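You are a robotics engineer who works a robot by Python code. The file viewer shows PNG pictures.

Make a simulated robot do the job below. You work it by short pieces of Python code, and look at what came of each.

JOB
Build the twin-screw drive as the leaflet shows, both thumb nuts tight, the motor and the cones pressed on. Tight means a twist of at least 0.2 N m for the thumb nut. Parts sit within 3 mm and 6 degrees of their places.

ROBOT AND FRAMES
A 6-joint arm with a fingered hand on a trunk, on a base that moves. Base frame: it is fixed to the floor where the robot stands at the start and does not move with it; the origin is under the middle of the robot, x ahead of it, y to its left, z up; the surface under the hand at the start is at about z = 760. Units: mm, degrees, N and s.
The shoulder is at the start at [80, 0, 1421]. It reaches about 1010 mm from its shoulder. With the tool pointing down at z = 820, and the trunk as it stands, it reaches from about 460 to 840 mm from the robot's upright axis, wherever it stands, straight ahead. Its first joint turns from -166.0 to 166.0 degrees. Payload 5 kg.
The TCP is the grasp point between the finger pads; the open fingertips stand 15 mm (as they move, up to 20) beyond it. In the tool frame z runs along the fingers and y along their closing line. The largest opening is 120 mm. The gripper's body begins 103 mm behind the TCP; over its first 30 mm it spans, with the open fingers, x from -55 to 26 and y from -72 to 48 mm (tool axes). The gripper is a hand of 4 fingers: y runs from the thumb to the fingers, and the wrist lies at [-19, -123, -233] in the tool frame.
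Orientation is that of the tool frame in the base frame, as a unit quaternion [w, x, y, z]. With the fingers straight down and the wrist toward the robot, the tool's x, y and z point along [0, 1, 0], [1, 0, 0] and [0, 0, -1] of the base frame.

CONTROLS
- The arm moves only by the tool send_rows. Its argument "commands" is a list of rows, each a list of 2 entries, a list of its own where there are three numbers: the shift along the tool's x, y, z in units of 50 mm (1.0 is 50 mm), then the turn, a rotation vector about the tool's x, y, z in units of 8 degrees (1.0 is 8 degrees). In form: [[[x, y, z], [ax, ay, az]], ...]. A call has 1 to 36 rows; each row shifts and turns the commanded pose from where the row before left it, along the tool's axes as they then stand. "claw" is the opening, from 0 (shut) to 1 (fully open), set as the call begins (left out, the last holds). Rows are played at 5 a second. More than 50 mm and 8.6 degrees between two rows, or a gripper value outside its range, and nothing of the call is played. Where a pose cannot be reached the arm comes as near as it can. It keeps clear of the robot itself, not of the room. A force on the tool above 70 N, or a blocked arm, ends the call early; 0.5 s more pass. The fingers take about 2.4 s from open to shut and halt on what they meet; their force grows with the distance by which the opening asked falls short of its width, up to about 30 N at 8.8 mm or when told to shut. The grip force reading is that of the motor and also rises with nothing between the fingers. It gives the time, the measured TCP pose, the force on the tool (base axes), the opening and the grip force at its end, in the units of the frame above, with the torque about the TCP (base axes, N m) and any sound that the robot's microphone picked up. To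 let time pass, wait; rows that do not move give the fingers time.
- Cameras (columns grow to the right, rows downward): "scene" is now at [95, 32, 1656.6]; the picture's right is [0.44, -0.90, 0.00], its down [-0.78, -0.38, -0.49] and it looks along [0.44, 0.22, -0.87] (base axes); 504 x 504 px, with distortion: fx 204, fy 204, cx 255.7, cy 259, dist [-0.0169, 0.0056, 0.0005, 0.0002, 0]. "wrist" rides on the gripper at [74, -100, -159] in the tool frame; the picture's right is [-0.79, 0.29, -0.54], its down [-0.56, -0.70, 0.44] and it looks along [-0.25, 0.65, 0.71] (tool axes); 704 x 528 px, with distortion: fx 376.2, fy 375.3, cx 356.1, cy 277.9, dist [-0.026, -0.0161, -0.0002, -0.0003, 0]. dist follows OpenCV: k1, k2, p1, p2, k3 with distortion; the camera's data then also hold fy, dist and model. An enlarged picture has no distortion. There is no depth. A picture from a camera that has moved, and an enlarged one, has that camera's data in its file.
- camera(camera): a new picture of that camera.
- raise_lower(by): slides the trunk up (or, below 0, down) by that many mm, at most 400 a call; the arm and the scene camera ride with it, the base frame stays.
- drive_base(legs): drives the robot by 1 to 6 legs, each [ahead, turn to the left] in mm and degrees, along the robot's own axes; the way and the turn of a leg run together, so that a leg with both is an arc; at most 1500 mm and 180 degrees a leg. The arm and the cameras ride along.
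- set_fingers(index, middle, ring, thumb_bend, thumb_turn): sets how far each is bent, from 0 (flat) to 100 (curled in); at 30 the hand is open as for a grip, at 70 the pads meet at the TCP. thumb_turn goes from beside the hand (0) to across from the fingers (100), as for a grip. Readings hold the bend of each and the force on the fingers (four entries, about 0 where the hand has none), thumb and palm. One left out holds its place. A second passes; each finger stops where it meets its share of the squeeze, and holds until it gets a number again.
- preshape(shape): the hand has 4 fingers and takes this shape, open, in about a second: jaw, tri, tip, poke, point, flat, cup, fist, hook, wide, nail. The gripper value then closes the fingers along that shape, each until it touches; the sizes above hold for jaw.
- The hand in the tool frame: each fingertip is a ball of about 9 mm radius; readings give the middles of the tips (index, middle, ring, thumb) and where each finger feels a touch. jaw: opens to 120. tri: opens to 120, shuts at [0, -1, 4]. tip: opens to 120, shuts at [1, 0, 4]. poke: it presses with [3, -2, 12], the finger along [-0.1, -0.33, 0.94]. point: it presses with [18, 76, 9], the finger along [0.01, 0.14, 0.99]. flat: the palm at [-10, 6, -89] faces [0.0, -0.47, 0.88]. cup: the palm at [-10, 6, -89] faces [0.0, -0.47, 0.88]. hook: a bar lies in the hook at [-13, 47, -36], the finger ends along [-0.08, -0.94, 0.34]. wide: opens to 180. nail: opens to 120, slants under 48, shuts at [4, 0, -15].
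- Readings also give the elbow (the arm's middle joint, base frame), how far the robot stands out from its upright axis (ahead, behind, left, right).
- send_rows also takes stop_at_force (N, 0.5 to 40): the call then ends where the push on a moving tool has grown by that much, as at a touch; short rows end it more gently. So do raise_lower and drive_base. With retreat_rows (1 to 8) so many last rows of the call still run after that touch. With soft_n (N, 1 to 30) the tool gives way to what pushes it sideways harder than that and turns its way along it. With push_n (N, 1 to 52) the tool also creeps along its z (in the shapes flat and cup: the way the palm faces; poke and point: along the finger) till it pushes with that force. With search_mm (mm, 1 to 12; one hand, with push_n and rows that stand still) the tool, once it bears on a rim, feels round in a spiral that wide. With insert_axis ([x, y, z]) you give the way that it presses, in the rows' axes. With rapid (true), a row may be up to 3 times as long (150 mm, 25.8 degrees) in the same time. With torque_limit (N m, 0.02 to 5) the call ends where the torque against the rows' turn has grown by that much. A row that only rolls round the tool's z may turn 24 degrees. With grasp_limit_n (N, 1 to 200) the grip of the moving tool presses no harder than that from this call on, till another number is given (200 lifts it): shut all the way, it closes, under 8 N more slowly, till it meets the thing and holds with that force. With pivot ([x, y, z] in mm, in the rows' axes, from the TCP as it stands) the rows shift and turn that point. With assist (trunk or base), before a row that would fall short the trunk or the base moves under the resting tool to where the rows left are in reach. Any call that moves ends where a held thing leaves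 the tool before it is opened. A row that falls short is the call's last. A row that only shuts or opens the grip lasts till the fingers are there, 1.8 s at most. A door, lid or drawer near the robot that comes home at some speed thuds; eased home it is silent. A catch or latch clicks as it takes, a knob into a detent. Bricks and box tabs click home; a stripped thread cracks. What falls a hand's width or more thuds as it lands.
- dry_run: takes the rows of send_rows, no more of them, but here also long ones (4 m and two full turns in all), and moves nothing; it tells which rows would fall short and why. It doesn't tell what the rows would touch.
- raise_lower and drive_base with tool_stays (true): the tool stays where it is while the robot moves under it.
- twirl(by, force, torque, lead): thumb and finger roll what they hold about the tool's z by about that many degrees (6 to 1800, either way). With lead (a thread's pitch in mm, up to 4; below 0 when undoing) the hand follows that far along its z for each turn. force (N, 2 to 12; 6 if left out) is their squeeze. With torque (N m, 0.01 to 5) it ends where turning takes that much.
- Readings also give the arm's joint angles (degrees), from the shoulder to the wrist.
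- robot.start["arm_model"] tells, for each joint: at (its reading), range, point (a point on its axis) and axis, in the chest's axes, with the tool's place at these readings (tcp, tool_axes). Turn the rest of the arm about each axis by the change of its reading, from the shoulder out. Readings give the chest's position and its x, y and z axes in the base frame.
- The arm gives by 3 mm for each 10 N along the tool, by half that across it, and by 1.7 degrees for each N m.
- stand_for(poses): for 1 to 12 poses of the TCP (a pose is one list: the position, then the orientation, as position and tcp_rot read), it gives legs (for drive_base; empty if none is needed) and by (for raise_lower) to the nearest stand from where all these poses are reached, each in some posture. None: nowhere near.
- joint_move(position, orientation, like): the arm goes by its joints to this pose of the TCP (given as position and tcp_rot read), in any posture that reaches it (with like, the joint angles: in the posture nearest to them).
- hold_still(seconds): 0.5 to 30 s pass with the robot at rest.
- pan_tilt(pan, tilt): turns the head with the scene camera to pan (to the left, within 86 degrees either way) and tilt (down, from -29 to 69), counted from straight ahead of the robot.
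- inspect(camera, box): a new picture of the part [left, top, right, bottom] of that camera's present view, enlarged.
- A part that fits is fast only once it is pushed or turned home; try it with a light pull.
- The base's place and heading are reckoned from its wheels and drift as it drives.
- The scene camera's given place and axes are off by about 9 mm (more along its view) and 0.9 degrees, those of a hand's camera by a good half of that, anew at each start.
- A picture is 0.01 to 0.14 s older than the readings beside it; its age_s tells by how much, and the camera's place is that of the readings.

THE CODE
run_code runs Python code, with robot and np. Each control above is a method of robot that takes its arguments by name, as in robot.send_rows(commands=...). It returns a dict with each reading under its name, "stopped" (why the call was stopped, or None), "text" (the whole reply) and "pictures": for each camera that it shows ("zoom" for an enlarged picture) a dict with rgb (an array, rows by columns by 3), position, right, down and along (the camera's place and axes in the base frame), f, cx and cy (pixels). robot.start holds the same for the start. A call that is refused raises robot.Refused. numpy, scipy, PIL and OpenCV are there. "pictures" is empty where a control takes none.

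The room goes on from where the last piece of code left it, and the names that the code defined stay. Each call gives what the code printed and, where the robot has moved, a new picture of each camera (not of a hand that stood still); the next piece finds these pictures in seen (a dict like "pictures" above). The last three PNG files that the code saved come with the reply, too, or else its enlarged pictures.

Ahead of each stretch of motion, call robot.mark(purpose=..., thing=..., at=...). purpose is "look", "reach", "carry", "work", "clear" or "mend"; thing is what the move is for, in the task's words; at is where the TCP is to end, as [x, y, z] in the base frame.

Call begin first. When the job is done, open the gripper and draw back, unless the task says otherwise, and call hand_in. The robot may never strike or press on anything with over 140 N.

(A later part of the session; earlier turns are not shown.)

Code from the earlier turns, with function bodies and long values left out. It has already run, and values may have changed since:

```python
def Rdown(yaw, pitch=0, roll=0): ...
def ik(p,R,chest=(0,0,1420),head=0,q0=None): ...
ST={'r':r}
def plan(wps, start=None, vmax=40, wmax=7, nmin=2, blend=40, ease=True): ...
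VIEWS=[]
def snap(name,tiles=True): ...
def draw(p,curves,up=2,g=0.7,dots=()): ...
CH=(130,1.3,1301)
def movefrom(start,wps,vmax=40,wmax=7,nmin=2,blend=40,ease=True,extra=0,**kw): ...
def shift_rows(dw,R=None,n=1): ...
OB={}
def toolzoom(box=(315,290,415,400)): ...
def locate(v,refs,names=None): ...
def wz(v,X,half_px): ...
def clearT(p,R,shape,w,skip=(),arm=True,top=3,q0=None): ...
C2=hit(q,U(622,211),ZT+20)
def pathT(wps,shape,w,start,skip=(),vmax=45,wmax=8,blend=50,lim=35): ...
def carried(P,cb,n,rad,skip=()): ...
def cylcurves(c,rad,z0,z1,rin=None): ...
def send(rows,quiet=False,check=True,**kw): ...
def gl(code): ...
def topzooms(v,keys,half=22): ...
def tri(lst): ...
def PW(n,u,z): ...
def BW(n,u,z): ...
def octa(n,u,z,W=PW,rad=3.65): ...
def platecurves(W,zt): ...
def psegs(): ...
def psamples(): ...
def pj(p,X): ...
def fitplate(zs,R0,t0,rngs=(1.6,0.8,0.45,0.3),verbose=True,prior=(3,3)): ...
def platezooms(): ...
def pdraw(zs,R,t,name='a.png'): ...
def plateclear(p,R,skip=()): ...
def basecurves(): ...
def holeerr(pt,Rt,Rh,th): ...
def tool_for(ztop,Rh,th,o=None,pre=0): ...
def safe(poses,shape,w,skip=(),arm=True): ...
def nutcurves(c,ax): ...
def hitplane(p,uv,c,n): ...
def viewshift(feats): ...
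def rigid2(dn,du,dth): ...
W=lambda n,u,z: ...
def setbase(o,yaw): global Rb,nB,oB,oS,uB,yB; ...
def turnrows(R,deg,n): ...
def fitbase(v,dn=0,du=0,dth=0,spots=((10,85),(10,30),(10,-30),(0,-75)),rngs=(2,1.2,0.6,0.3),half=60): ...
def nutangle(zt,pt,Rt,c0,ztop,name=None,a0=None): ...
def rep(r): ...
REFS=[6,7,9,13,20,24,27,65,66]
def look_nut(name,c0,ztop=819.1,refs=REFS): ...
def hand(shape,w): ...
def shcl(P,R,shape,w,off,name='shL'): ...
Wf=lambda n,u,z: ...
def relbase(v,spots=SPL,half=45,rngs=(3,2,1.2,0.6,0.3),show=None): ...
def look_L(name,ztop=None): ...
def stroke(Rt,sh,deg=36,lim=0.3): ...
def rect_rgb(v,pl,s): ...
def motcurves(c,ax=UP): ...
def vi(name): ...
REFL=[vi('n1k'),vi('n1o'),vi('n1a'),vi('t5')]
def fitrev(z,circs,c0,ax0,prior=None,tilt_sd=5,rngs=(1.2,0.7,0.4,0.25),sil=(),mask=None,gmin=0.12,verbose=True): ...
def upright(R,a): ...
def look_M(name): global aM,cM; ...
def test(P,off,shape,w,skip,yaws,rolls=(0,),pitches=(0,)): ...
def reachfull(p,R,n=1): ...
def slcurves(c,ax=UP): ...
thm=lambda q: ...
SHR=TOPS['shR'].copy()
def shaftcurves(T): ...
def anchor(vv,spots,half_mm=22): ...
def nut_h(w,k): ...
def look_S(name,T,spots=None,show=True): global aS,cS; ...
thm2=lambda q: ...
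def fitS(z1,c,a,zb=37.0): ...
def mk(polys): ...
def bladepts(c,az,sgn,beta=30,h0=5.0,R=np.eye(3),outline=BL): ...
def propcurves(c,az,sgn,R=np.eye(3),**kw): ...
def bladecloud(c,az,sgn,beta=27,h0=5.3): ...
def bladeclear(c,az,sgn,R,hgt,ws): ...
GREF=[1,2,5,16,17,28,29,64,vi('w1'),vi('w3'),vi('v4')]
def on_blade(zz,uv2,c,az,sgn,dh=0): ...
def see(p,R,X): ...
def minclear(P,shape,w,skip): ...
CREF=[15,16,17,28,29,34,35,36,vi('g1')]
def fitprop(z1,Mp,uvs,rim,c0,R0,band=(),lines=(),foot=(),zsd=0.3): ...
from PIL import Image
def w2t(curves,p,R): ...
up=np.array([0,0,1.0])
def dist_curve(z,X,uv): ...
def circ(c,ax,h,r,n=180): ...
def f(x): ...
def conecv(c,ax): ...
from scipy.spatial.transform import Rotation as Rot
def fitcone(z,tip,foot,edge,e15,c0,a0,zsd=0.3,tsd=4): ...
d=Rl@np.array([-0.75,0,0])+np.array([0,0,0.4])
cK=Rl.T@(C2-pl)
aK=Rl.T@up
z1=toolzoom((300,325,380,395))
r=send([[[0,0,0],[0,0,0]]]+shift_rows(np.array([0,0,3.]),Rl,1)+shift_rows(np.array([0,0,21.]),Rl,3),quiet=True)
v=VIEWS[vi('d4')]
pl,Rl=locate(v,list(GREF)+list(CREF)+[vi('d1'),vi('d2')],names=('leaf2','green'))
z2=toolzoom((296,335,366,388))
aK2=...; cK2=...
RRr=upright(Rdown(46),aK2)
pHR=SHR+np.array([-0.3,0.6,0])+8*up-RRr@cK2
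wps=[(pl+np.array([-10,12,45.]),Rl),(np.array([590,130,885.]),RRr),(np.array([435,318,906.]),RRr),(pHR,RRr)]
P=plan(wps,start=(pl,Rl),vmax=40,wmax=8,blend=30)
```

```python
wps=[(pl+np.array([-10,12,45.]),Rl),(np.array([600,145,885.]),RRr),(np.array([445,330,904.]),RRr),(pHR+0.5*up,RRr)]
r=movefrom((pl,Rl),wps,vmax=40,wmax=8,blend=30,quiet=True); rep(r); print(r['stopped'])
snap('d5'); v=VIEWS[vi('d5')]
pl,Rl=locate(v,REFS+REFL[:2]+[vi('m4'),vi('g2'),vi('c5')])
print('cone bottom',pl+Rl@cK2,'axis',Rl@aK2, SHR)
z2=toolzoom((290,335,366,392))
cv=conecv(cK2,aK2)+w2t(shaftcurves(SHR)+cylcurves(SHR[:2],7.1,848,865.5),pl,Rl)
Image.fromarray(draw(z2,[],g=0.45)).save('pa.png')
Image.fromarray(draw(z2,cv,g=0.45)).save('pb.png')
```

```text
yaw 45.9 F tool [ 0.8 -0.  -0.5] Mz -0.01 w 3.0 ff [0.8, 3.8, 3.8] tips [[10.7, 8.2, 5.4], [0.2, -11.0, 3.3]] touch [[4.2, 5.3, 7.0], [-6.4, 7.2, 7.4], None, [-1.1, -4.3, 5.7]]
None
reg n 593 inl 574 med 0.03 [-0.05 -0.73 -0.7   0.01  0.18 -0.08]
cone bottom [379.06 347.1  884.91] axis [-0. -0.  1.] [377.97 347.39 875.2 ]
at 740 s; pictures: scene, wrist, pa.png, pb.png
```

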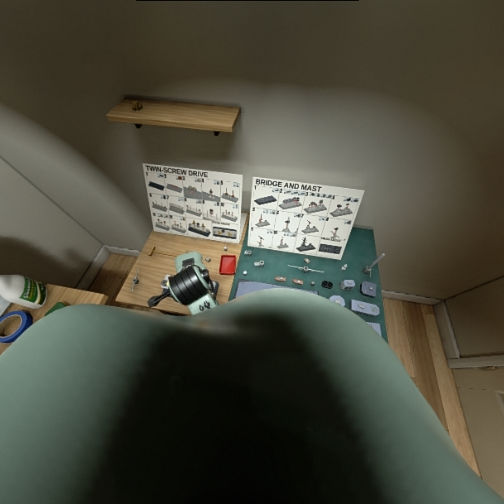

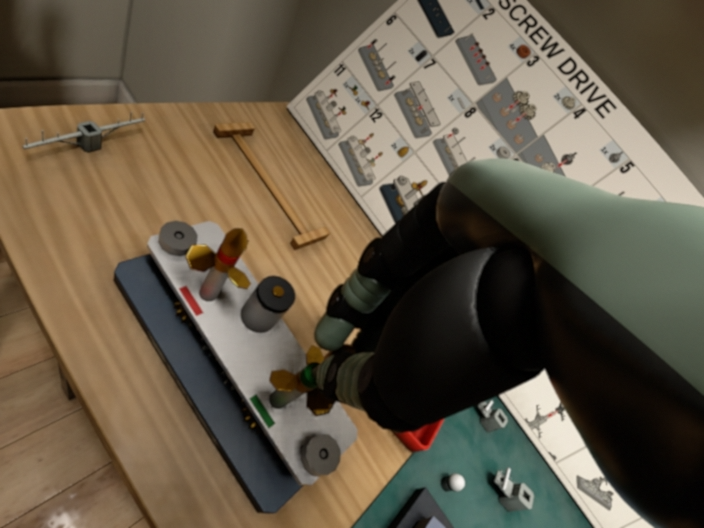

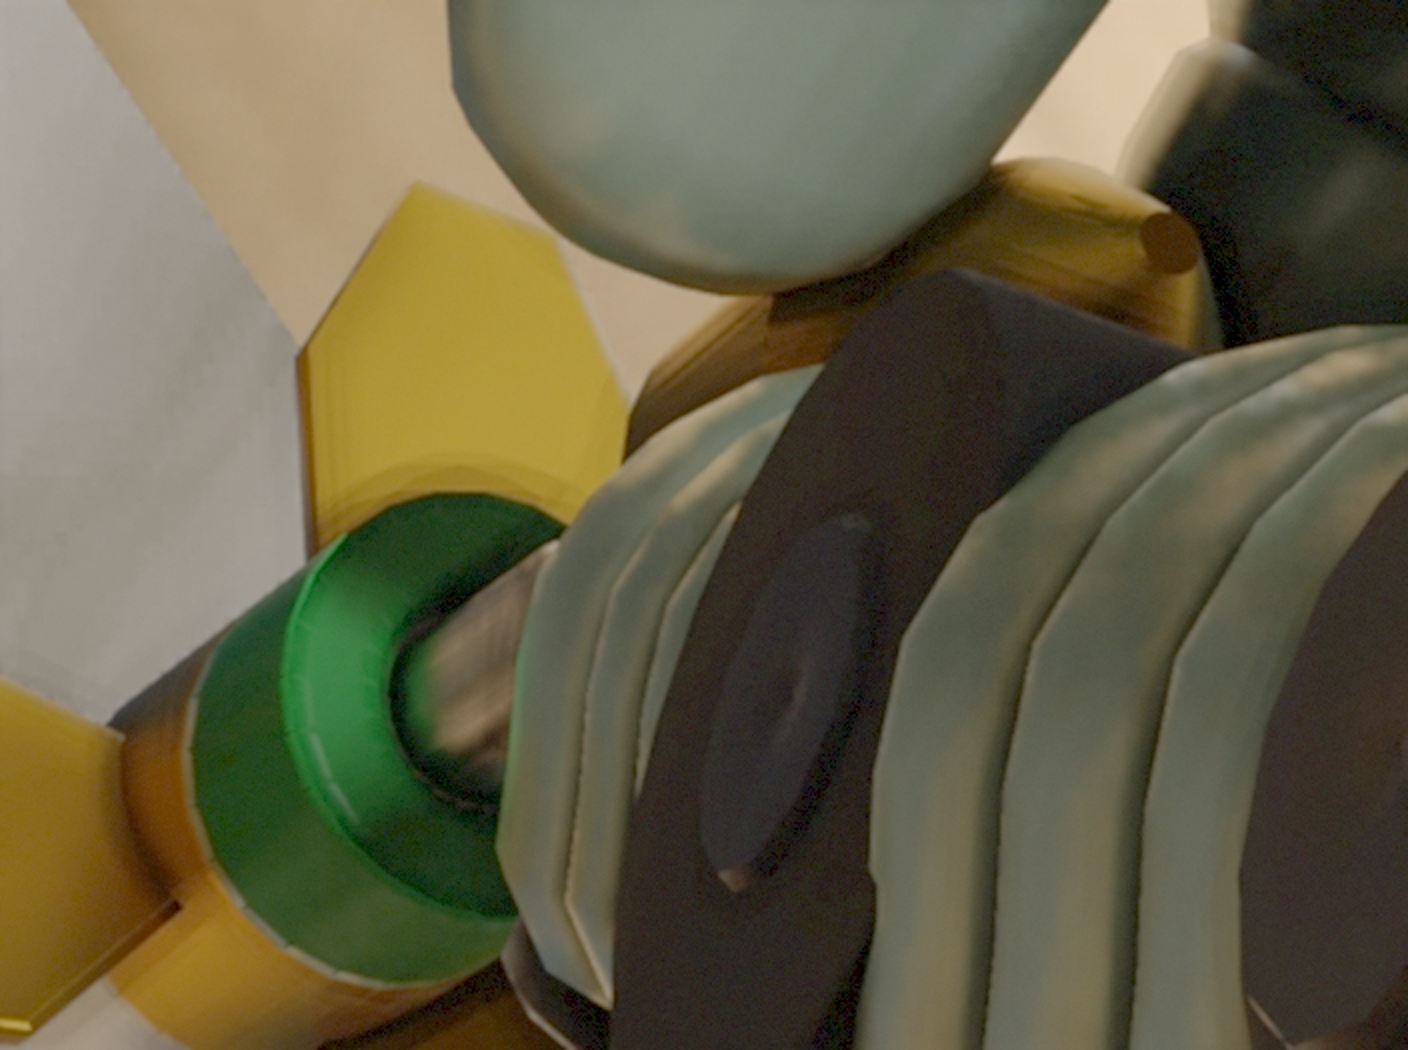

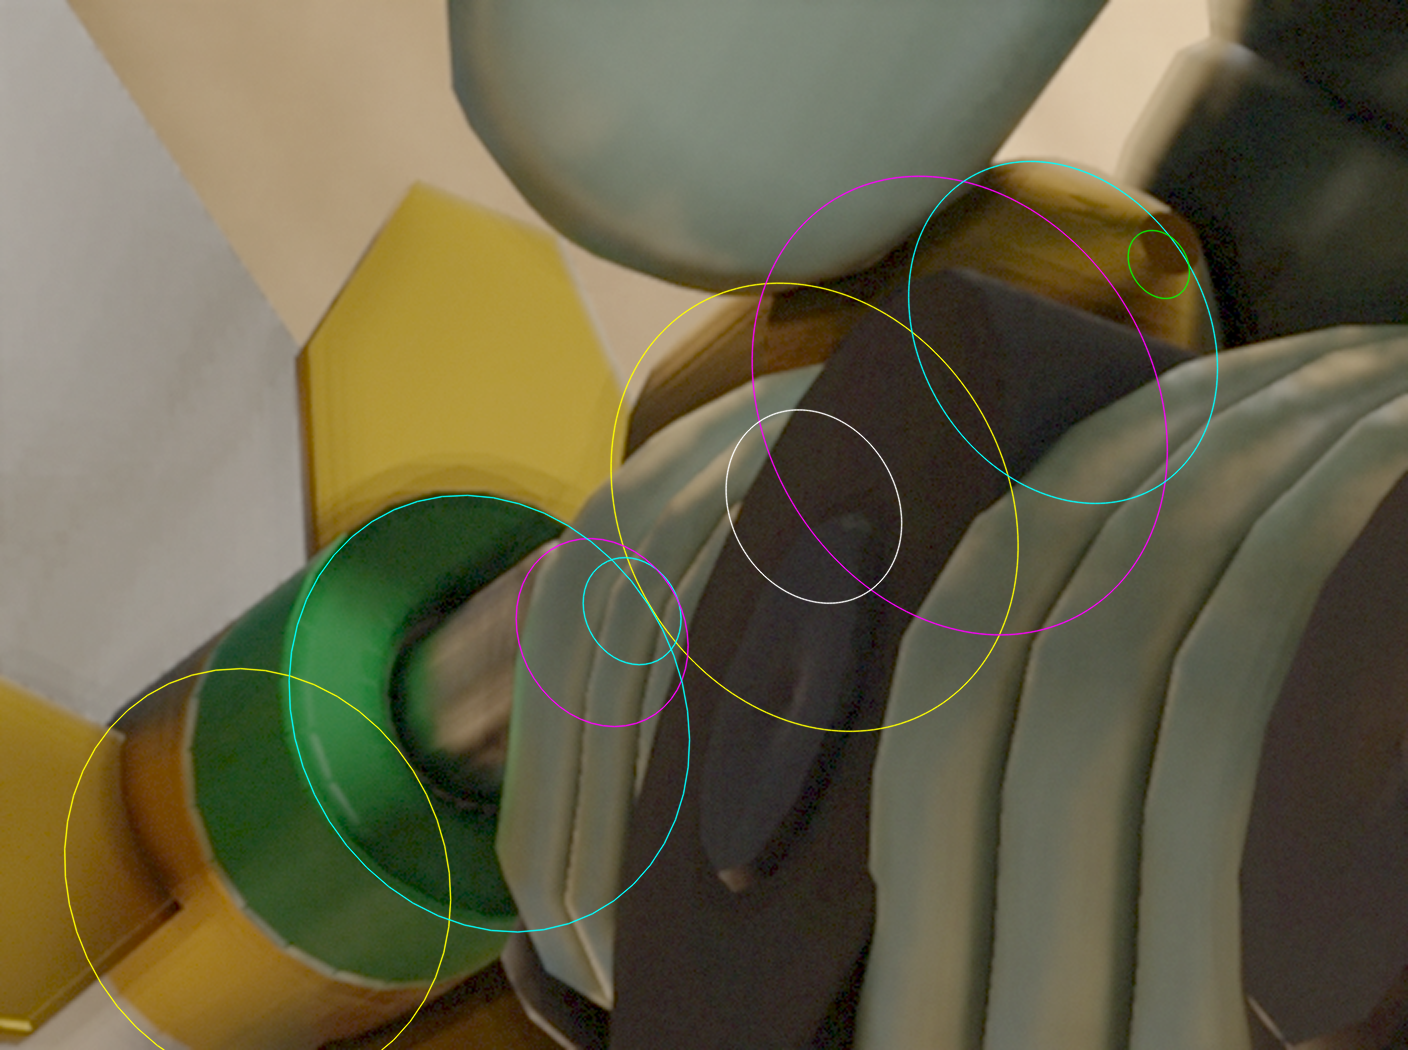

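```python
cK3,aK3=fitcone(z2,(1169,243),[(725,305),(685,335),(650,375),(630,415),(624,455)],[(772,300),(765,340),(767,370)],[(1000,160),(1045,157),(1090,167),(1210,290),(1223,340)],cK2,aK2)
print('cone bottom',pl+Rl@cK3,'axis',Rl@aK3)
Rn=upright(Rl,aK3)
tg=SHR+np.array([-0.25,0.3,2.5])
pn=tg-Rn@cK3
print(pn-pl)
r=movefrom((pl,Rl),[(pn,Rn)],vmax=4,wmax=2,quiet=True,stop_at_force=2.5); rep(r); print(r['stopped'])
snap('d6'); v=VIEWS[vi('d6')]
pl,Rl=locate(v,REFS+REFL[:2]+[vi('m4'),vi('g2'),vi('d5')])
print('cone bottom',pl+Rl@cK3,'axis',Rl@aK3, SHR)
z2=toolzoom((290,335,366,392))
cv=conecv(cK3,aK3)+w2t(shaftcurves(SHR)+cylcurves(SHR[:2],7.1,848,865.5),pl,Rl)
Image.fromarray(draw(z2,cv,g=0.45)).save('pb.png')
```

```text
cone [-2.25  1.75 16.84] drot [ 2.4 -1.3] rms 1.09 sd [0.1  0.18 0.27 0.28 0.19]
cone bottom [379.71 346.71 884.48] axis [0.01 0.04 1.  ]
[-2.18  0.26 -6.86]
  yaw 45.8 F tool [-0.2  1.1 -0.1] Mz -0.02 w 3.0 ff [0.8, 3.7, 3.8] tips [[10.7, 8.2, 5.4], [0.2, -11.0, 3.3]] touch [[3.8, 5.2, 7.3], [-8.3, 6.8, 6.6], None, [-0.2, -3.0, 6.2]]
None
reg n 636 inl 614 med 0.03 [-0.38 -0.46 -0.46  0.2  -0.03  0.07]
cone bottom [377.   347.49 877.34] axis [0. 0. 1.] [377.97 347.39 875.2 ]
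at 741 s; pictures: scene, wrist, pb.png
```

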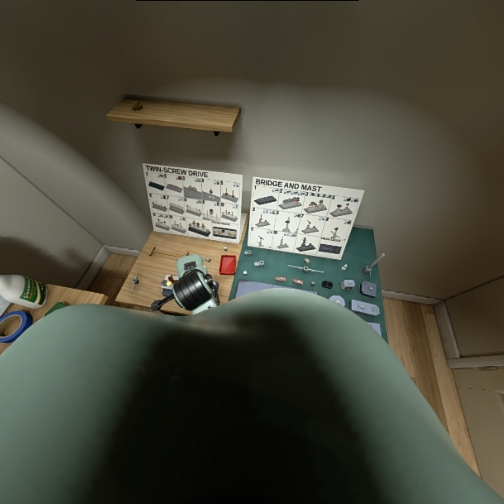

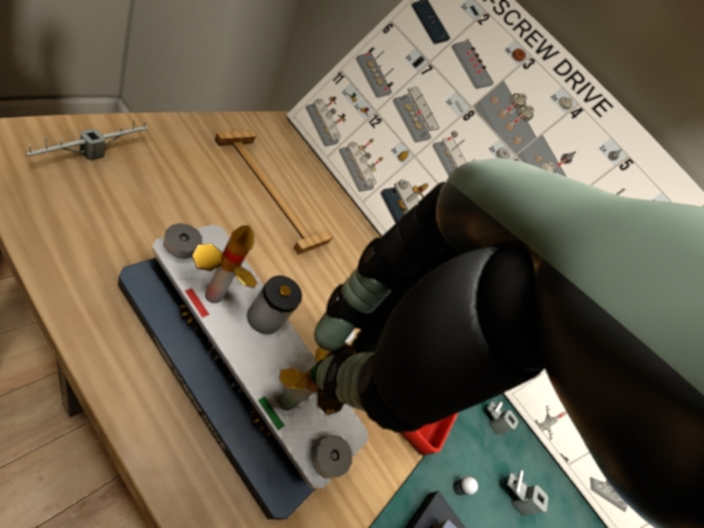

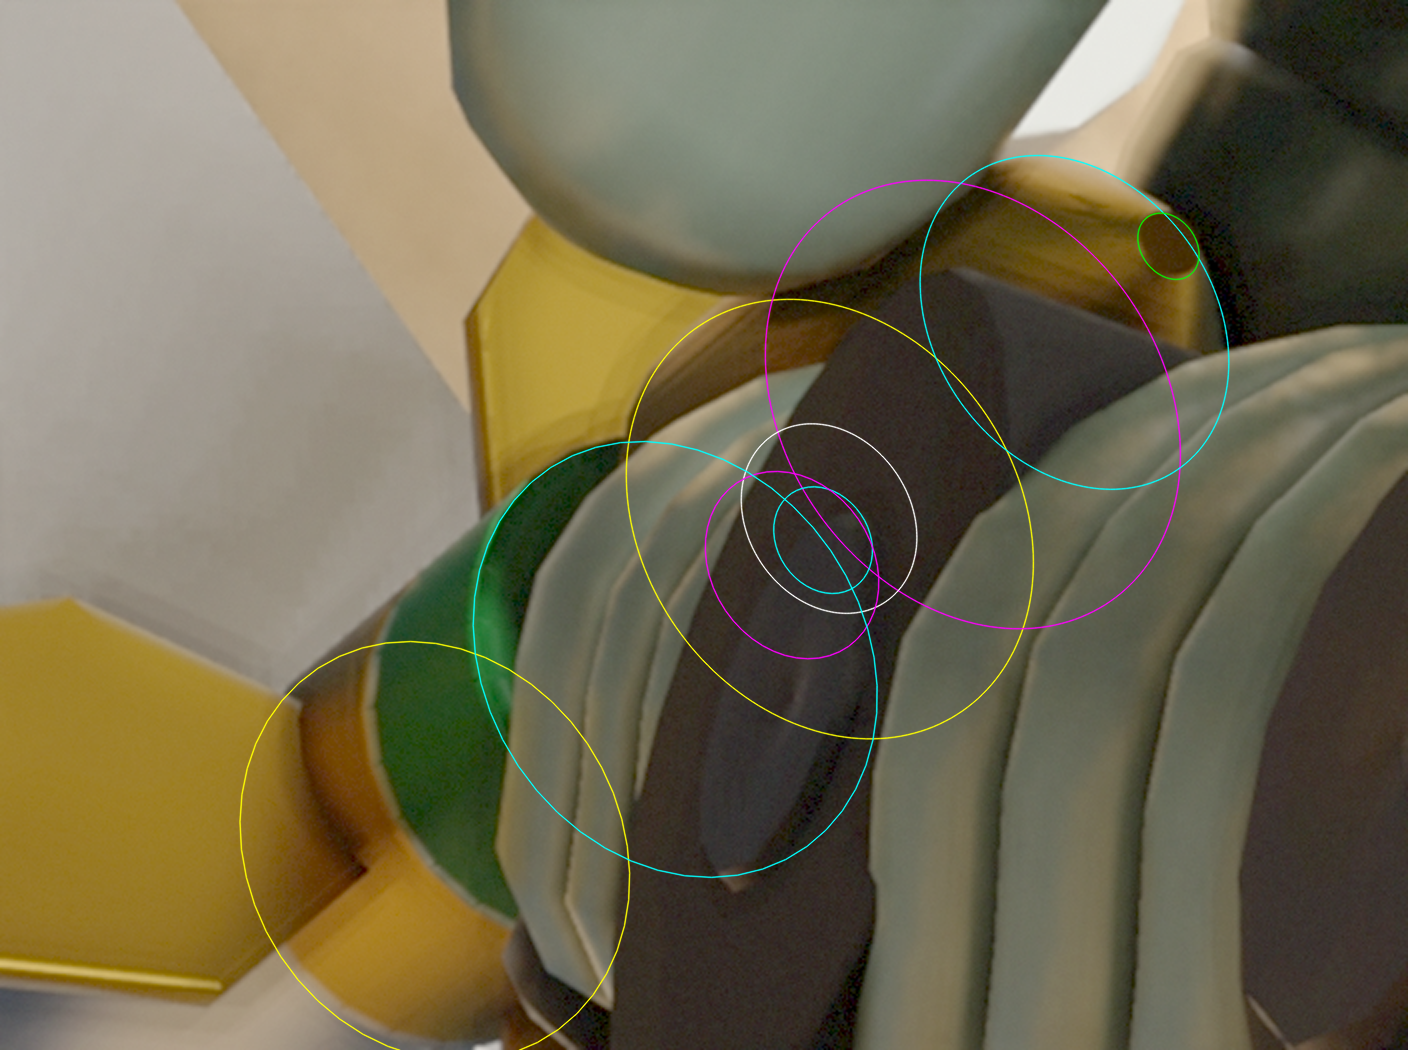

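```python
p0r=np.array(ST['r']['position'])
rows=shift_rows(np.array([0.75,0.05,-1.0]),Rl,1)+shift_rows(np.array([0,0,-11.0]),Rl,9)
r=send(rows,quiet=True,stop_at_force=2.5); rep(r); print(r['stopped'], np.array(r['position'])-p0r)
snap('d7'); v=VIEWS[vi('d7')]
pl,Rl=locate(v,REFS+REFL[:2]+[vi('m4'),vi('g2'),vi('d5')])
print('cone bottom',pl+Rl@cK3,'axis',Rl@aK3, SHR)
z2=toolzoom((290,335,366,392))
cv=conecv(cK3,aK3)+w2t(shaftcurves(SHR)+cylcurves(SHR[:2],7.1,848,865.5),pl,Rl)
Image.fromarray(draw(z2,cv,g=0.45)).save('pb.png')
```

```text
yaw 45.6 F tool [ 0.2 -0.  -1.5] Mz -0.02 w 2.7 ff [0.9, 3.7, 4.0] tips [[10.7, 8.2, 5.4], [0.2, -11.0, 3.3]] touch [[3.1, 4.9, 7.7], [-7.0, 7.4, 6.6], None, [-2.4, -4.3, 6.2]]
None [  1.9   1.8 -11.2]
reg n 642 inl 624 med 0.03 [-0.01 -0.74 -0.55  0.07  0.05 -0.04]
cone bottom [378.56 347.77 865.8 ] axis [0. 0. 1.] [377.97 347.39 875.2 ]
at 743 s; pictures: scene, wrist, pb.png
```

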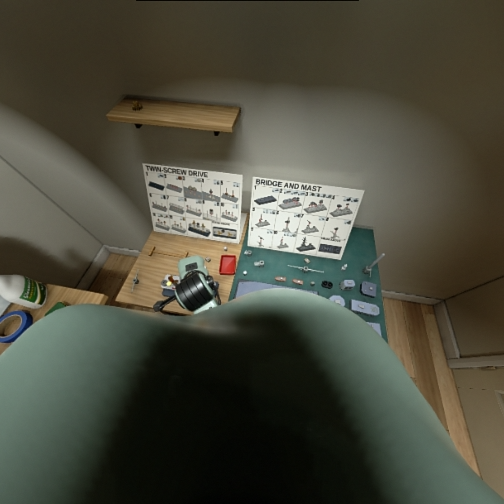

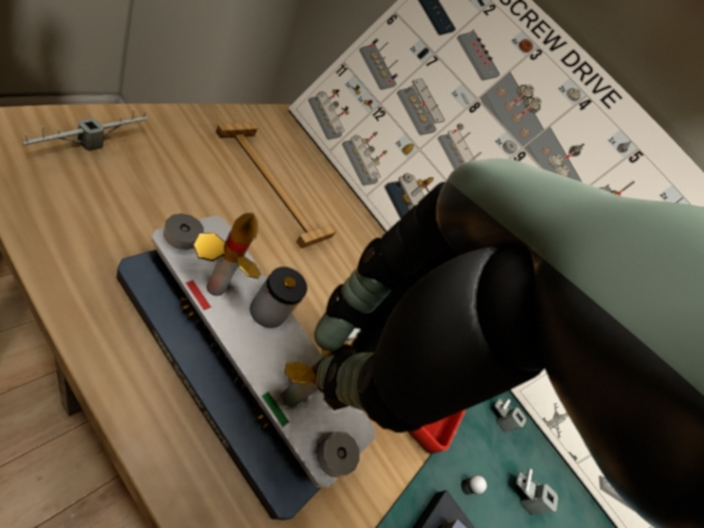

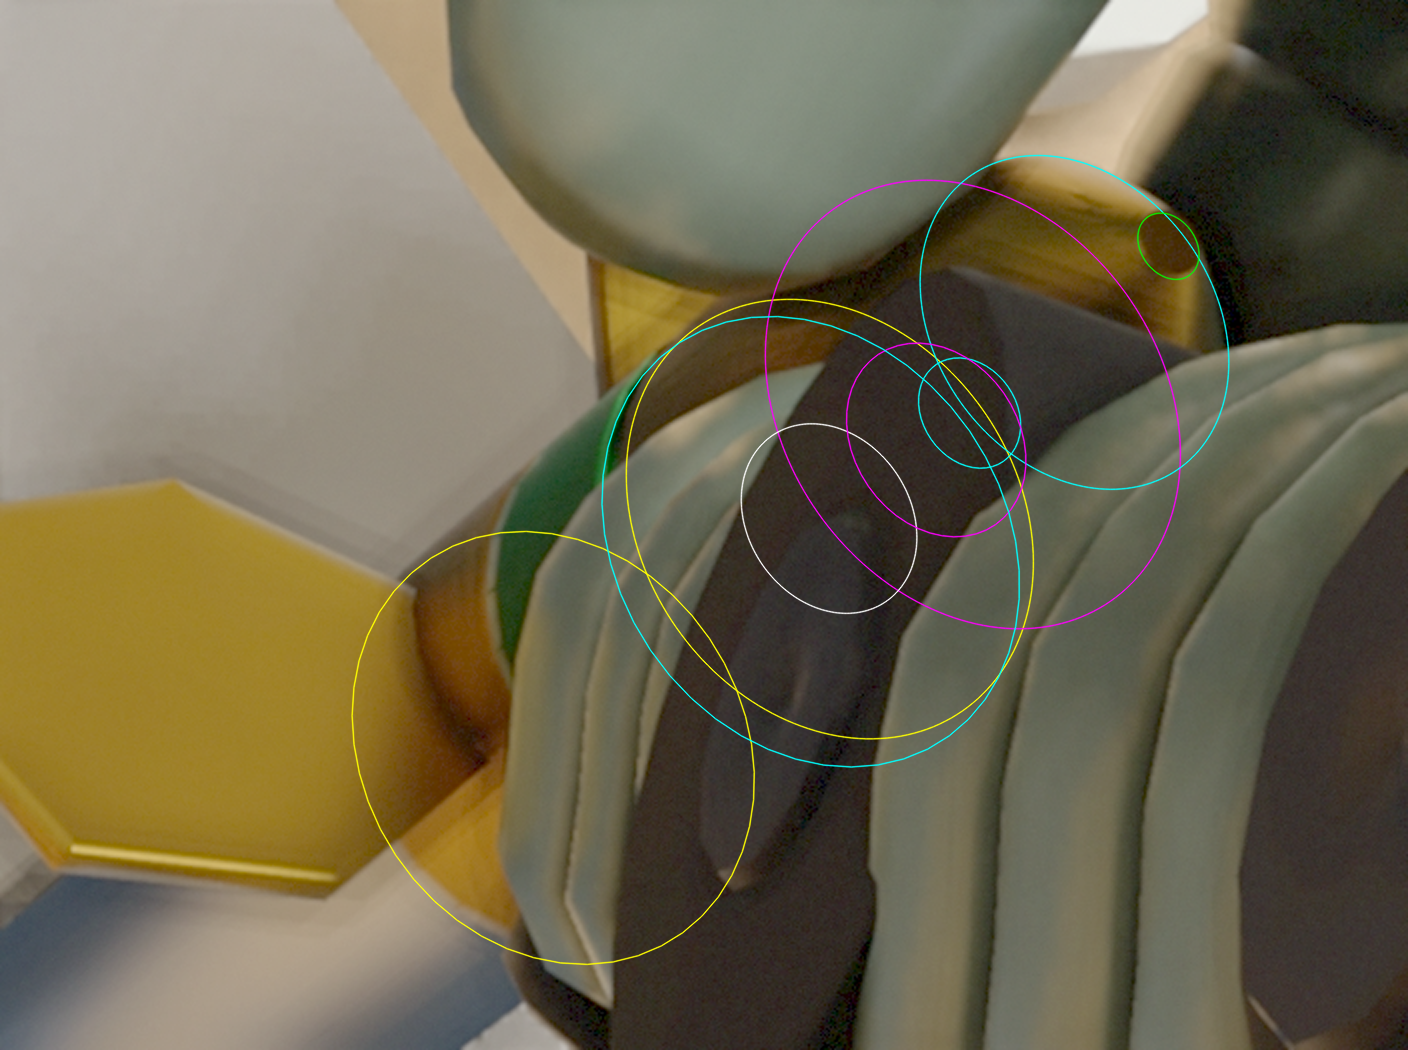

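```python
robot.mark(purpose='work',thing='second cone',at=[float(x) for x in pl-1*up])
p0r=np.array(ST['r']['position'])
rows=shift_rows(np.array([-1.1,-0.9,-0.3]),Rl,3)+shift_rows(np.array([0,0,-8.0]),Rl,10)
r=send(rows,quiet=True,claw=0,grasp_limit_n=14,stop_at_force=15); rep(r); print(r['stopped'], np.array(r['position'])-p0r); print(r['ft_force'], 'snap' in r['text'], r['fingertips'])
snap('d8'); v=VIEWS[vi('d8')]
pl,Rl=locate(v,REFS+REFL[:2]+[vi('m4'),vi('g2'),vi('d5')]); print(pl)
zb=wz(v,np.r_[SHR[:2],865],36)
Image.fromarray(draw(zb,conecv(np.r_[SHR[:2],865.5],up)[:4]+cylcurves(SHR[:2],7.1,848,865.5),g=0.45)).save('pb.png')
```

```text
NOTE ['heard: snap', "stopped in row 13: the force on the tool changed by as much as was asked; the commanded pose now lies on the row's line, as far along as the tool got"]
  yaw 45.7 F tool [ 0.7  1.2 -3.9] Mz -0.01 w 2.3 ff [7.4, 14.2, 11.1] tips [[11.5, 4.8, 3.5], [1.0, -8.7, 3.5]] touch [[5.0, 4.8, 5.4], [-6.4, 7.8, 10.3], None, [0.0, -1.6, 5.7]]
stopped in row 13: the force on the tool changed by as much as was asked; the commanded pose now lies on the row's line, as far along as the tool got [ 0.  -1.1  1.7]
[0.3, 0.9, 4.0] True [[11.5, 4.8, 3.5], [-10.9, 12.6, 5.2], [-32.6, -5.4, -78.0], [1.0, -8.7, 3.5]]
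reg n 655 inl 638 med 0.03 [-1.07 -1.78 -0.69  0.04  0.02  0.03]
[375.39 345.05 883.16]
at 747 s; pictures: scene, wrist, pb.png
```

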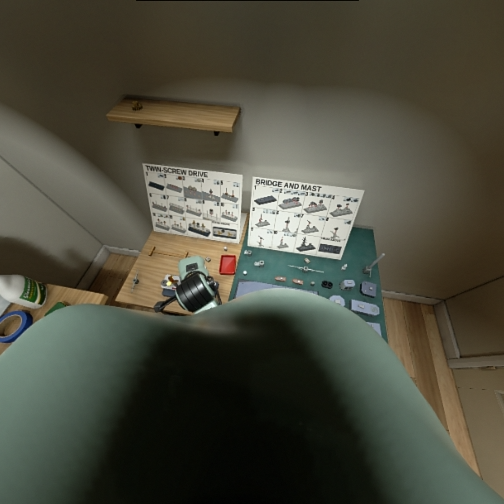

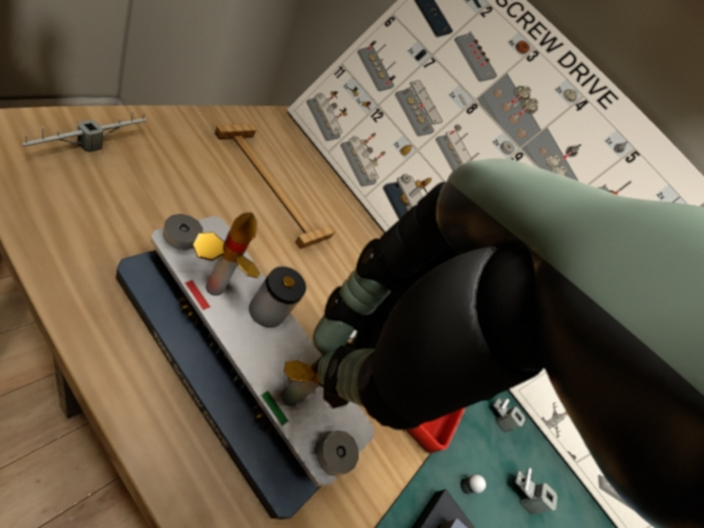

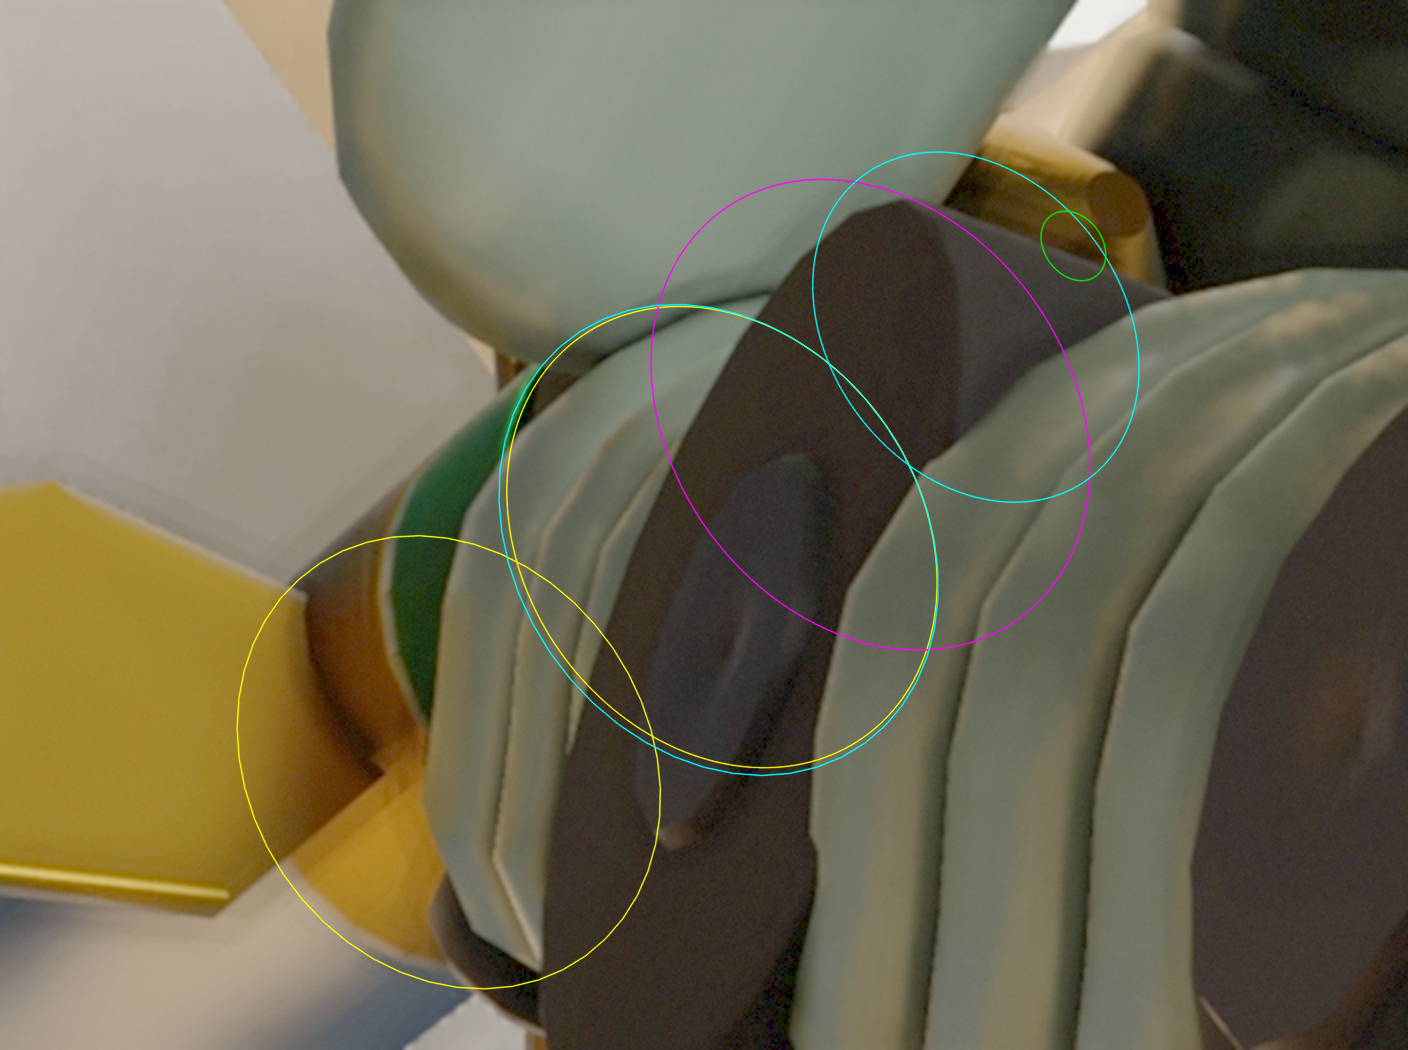

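```python
pa_=pl.copy()
r=send(shift_rows(np.array([0,0,5.0]),Rl,7)+[[[0,0,0],[0,0,0]]]*2,quiet=True,stop_at_force=7); rep(r); print(r['stopped'], r['ft_force'])
snap('d9'); v=VIEWS[vi('d9')]
pl,Rl=locate(v,REFS+REFL[:2]+[vi('m4'),vi('g2'),vi('d5')]); print(pl,pl-pa_)
zb=wz(v,np.r_[SHR[:2],865],36)
Image.fromarray(draw(zb,conecv(np.r_[SHR[:2],865.5],up)[:4]+cylcurves(SHR[:2],7.1,848,865.5),g=0.45)).save('pb.png')
```

```text
NOTE ['heard: pop']
  yaw 45.6 F tool [-0.3 -0.3  0.5] Mz -0.01 w 0.8 ff [7.1, 13.6, 10.7] tips [[10.8, 6.2, 4.4], [0.7, -7.6, 2.5]] touch [[4.8, 4.6, 6.1], [-6.0, 6.8, 9.7], None, [-0.2, -0.9, 6.3]]
None [0.2, -0.2, -0.2]
reg n 646 inl 632 med 0.03 [-0.97 -0.57 -1.43  0.01  0.09 -0.08]
[375.06 345.42 887.09] [-0.33  0.37  3.93]
at 749 s; pictures: scene, wrist, pb.png
```

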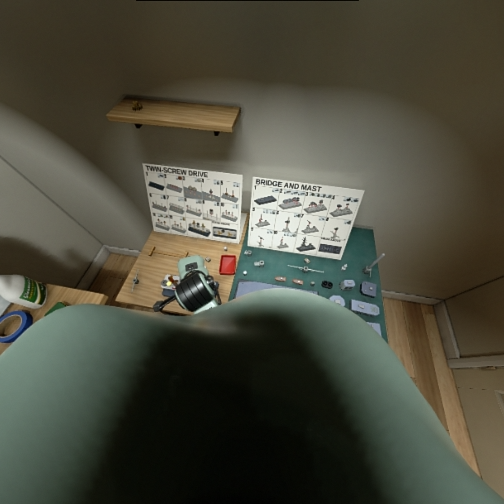

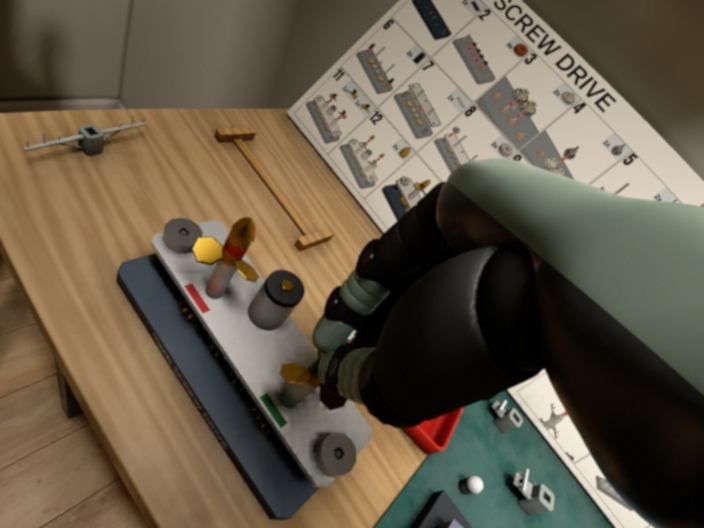

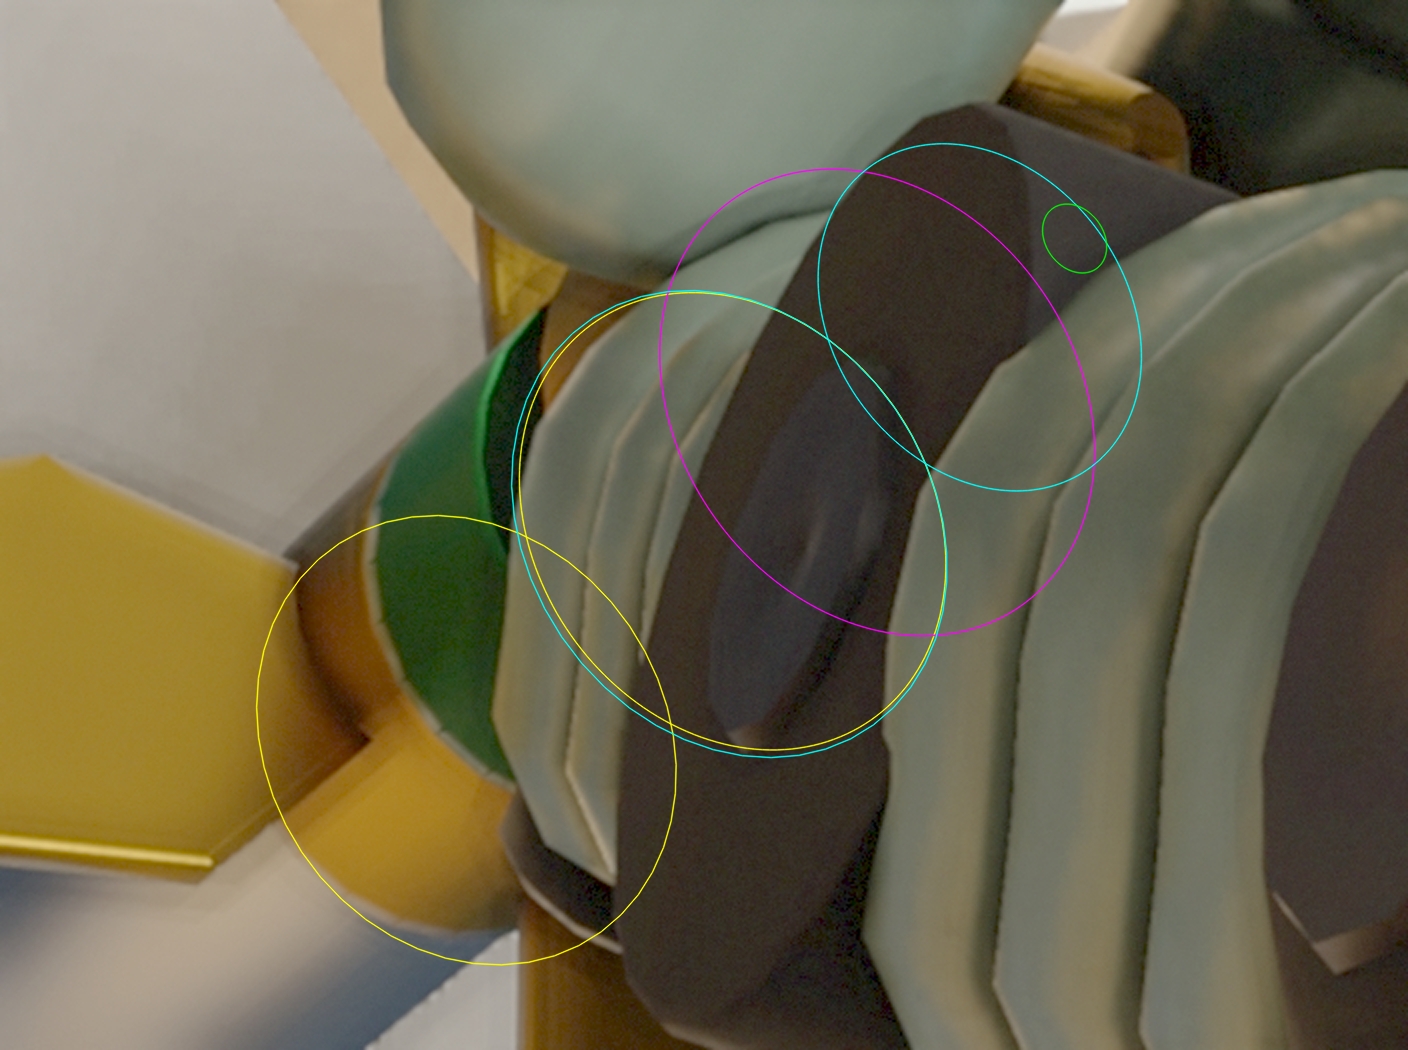

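```python
for n in ['c6','c7','c8','c9','d1','d2','d8','d9']:
    vv=VIEWS[vi(n)]; print(n,[l for l in vv['r'].get('text','').split('\n') if 'heard' in l], vv['r'].get('time'))
Rn=Rdown(45.6)@Rot.from_euler('x',-3,degrees=True).as_matrix()
pn=np.r_[SHR[:2]+np.array([-0.1,0.2]),865.7+13.6]-Rn@np.array([-0.3,1.3,4.2])
print(pn-pl, np.degrees(Rot.from_matrix(Rl.T@Rn).as_rotvec()))
robot.mark(purpose='mend',thing='second cone',at=[float(x) for x in pn])
r=send([[[0,0,0],[0,0,0]]]*2,quiet=True,claw=14/120); rep(r)
r=movefrom((pl,Rl),[(pn,Rn)],vmax=2,wmax=2,quiet=True,stop_at_force=2.5); rep(r); print(r['stopped'])
snap('e1'); v=VIEWS[vi('e1')]
pl,Rl=locate(v,REFS+REFL[:2]+[vi('m4'),vi('g2'),vi('d5')]); print(pl,pl-pn)
zb=wz(v,np.r_[SHR[:2],865],36)
Image.fromarray(draw(zb,conecv(np.r_[SHR[:2],865.5],up)[:4]+cylcurves(SHR[:2],7.1,848,865.5),g=0.45)).save('pb.png')
```

```text
c6 [] 718.7
c7 ['heard: snap'] 721.6
c8 [] 723.7
c9 [] 725.6
d1 [] 729.8
d2 [] 732.2
d8 ['heard: snap'] 746.7
d9 ['heard: pop'] 748.6
[ 1.53  1.3  -3.66] [ 1.74 -4.08  0.24]
  yaw 45.6 F tool [-0.1 -0.   0.1] Mz -0.01 w 14.6 ff [0.0, 0.1, 0.0] tips [[11.5, 15.0, 4.7], [0.5, -16.8, 2.9]] touch None
  yaw 45.4 F tool [ 0.4  0.  -0.5] Mz -0.03 w 14.7 ff [0.0, 0.0, 0.0] tips [[11.5, 15.0, 4.7], [0.5, -16.8, 2.9]] touch None
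None
reg n 636 inl 616 med 0.03 [-0.51 -1.15 -0.47  0.15  0.12  0.02]
[376.51 346.94 883.2 ] [-0.09  0.22 -0.23]
at 751 s; pictures: scene, wrist, pb.png
```

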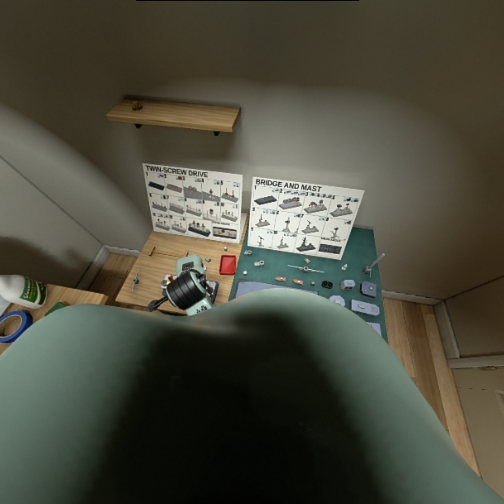

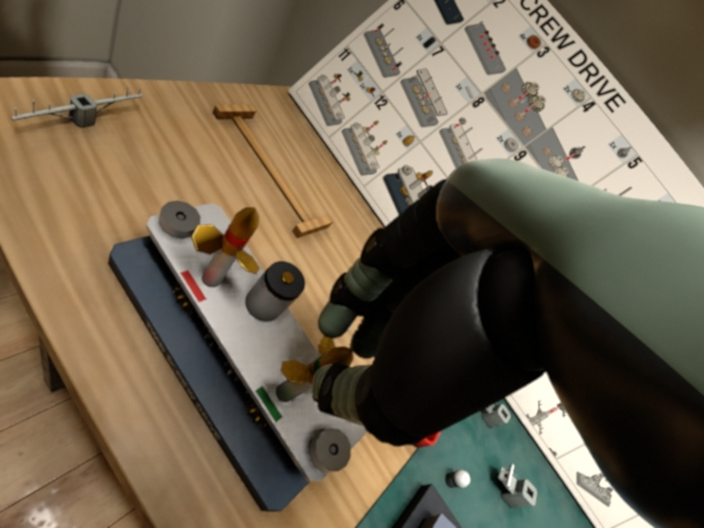

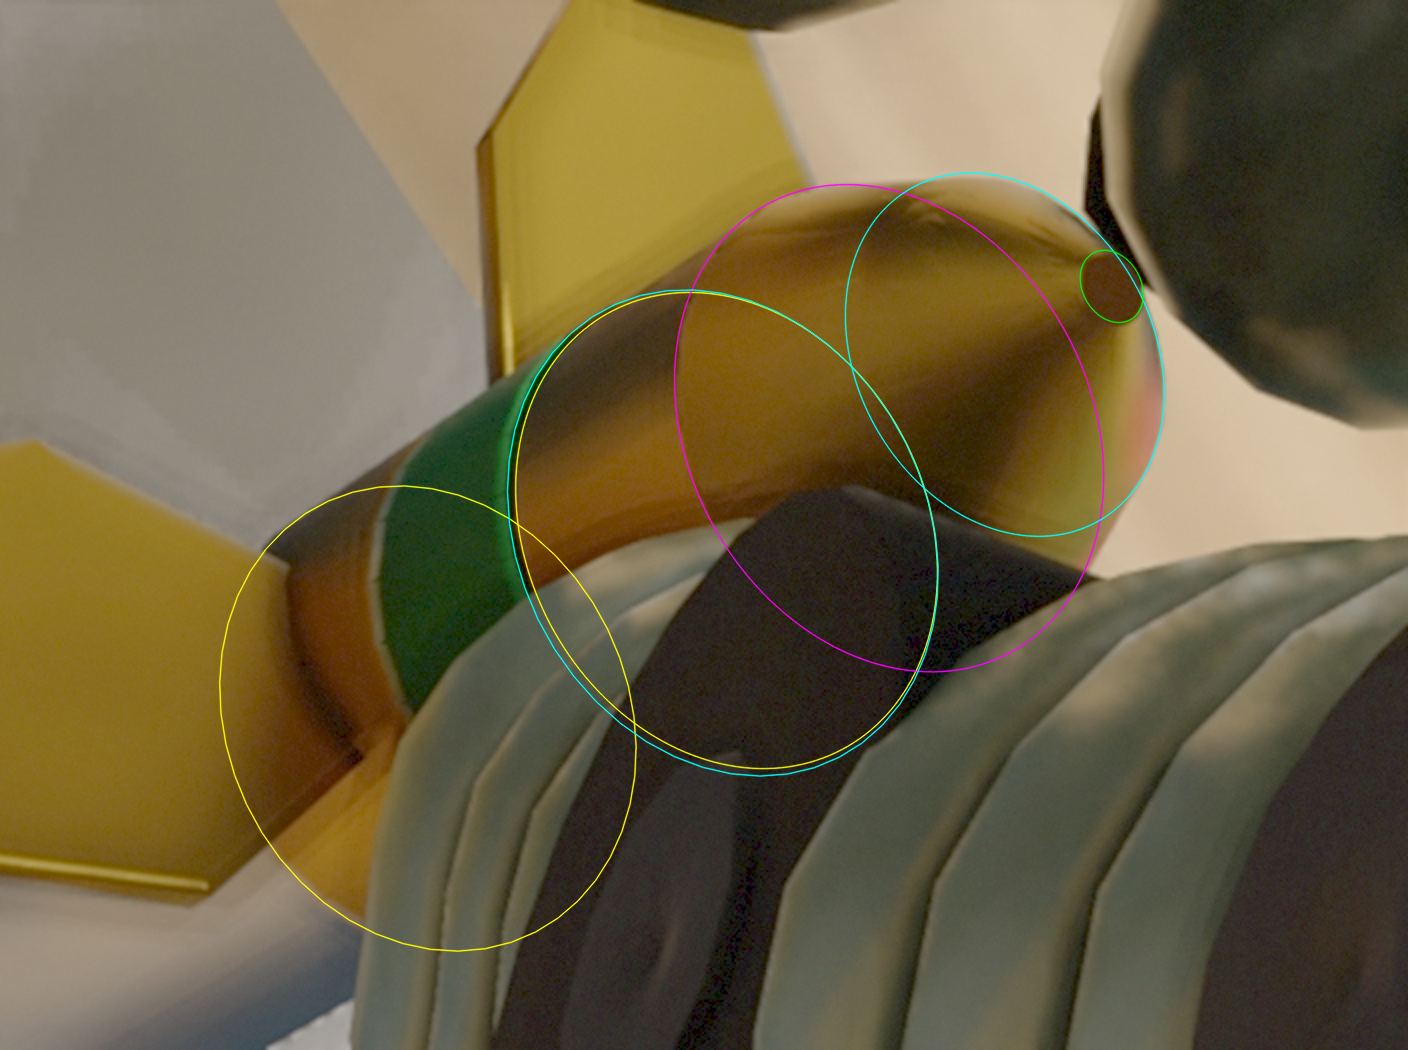

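```python
r=send([[[0,0,0],[0,0,0]]]*4,quiet=True,claw=0,grasp_limit_n=7); rep(r); print(r['fingertips'])
p0r=np.array(ST['r']['position'])
r=send(shift_rows(np.array([0,0,-9.0]),Rl,12),quiet=True,stop_at_force=14); rep(r); print(r['stopped'], np.array(r['position'])-p0r); print(r['ft_force'], [l for l in r['text'].split('\n') if 'heard' in l], r['fingertips'])
snap('e2'); v=VIEWS[vi('e2')]
pl,Rl=locate(v,REFS+REFL[:2]+[vi('m4'),vi('g2'),vi('d5')]); print(pl)
zb=wz(v,np.r_[SHR[:2],865],36)
Image.fromarray(draw(zb,conecv(np.r_[SHR[:2],865.5],up)[:4]+cylcurves(SHR[:2],7.1,848,865.5),g=0.45)).save('pb.png')
```

```text
NOTE ['heard: snap']
  yaw 45.6 F tool [ 0.1 -0.1 -1. ] Mz 0.0 w 0.3 ff [3.0, 4.5, 6.3] tips [[11.0, 7.3, 6.0], [0.3, -11.1, 4.3]] touch [[5.3, 3.6, 6.8], [-6.6, 5.5, 6.9], None, [-1.4, -3.6, 6.9]]
[[11.0, 7.3, 6.0], [-10.8, 10.1, 4.8], [-32.8, -7.2, -75.6], [0.3, -11.1, 4.3]]
NOTE ["stopped in row 12: the force on the tool changed by as much as was asked; the commanded pose now lies on the row's line, as far along as the tool got"]
  yaw 45.5 F tool [ 0.   0.5 -3.3] Mz 0.01 w 2.1 ff [3.6, 5.2, 6.4] tips [[11.0, 7.3, 6.0], [0.1, -11.6, 3.0]] touch [[5.8, 4.4, 7.3], [-5.8, 5.6, 7.0], None, [-1.4, -3.5, 6.3]]
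stopped in row 12: the force on the tool changed by as much as was asked; the commanded pose now lies on the row's line, as far along as the tool got [ 0.   1.4 -0.9]
[0.2, 0.2, 3.3] [] [[11.0, 7.3, 6.0], [-11.4, 10.1, 4.1], [-33.7, -5.0, -76.9], [0.1, -11.6, 3.0]]
reg n 644 inl 623 med 0.03 [ 0.87 -1.4  -0.98  0.02  0.16  0.  ]
[376.26 347.07 883.22]
at 756 s; pictures: scene, wrist, pb.png
```

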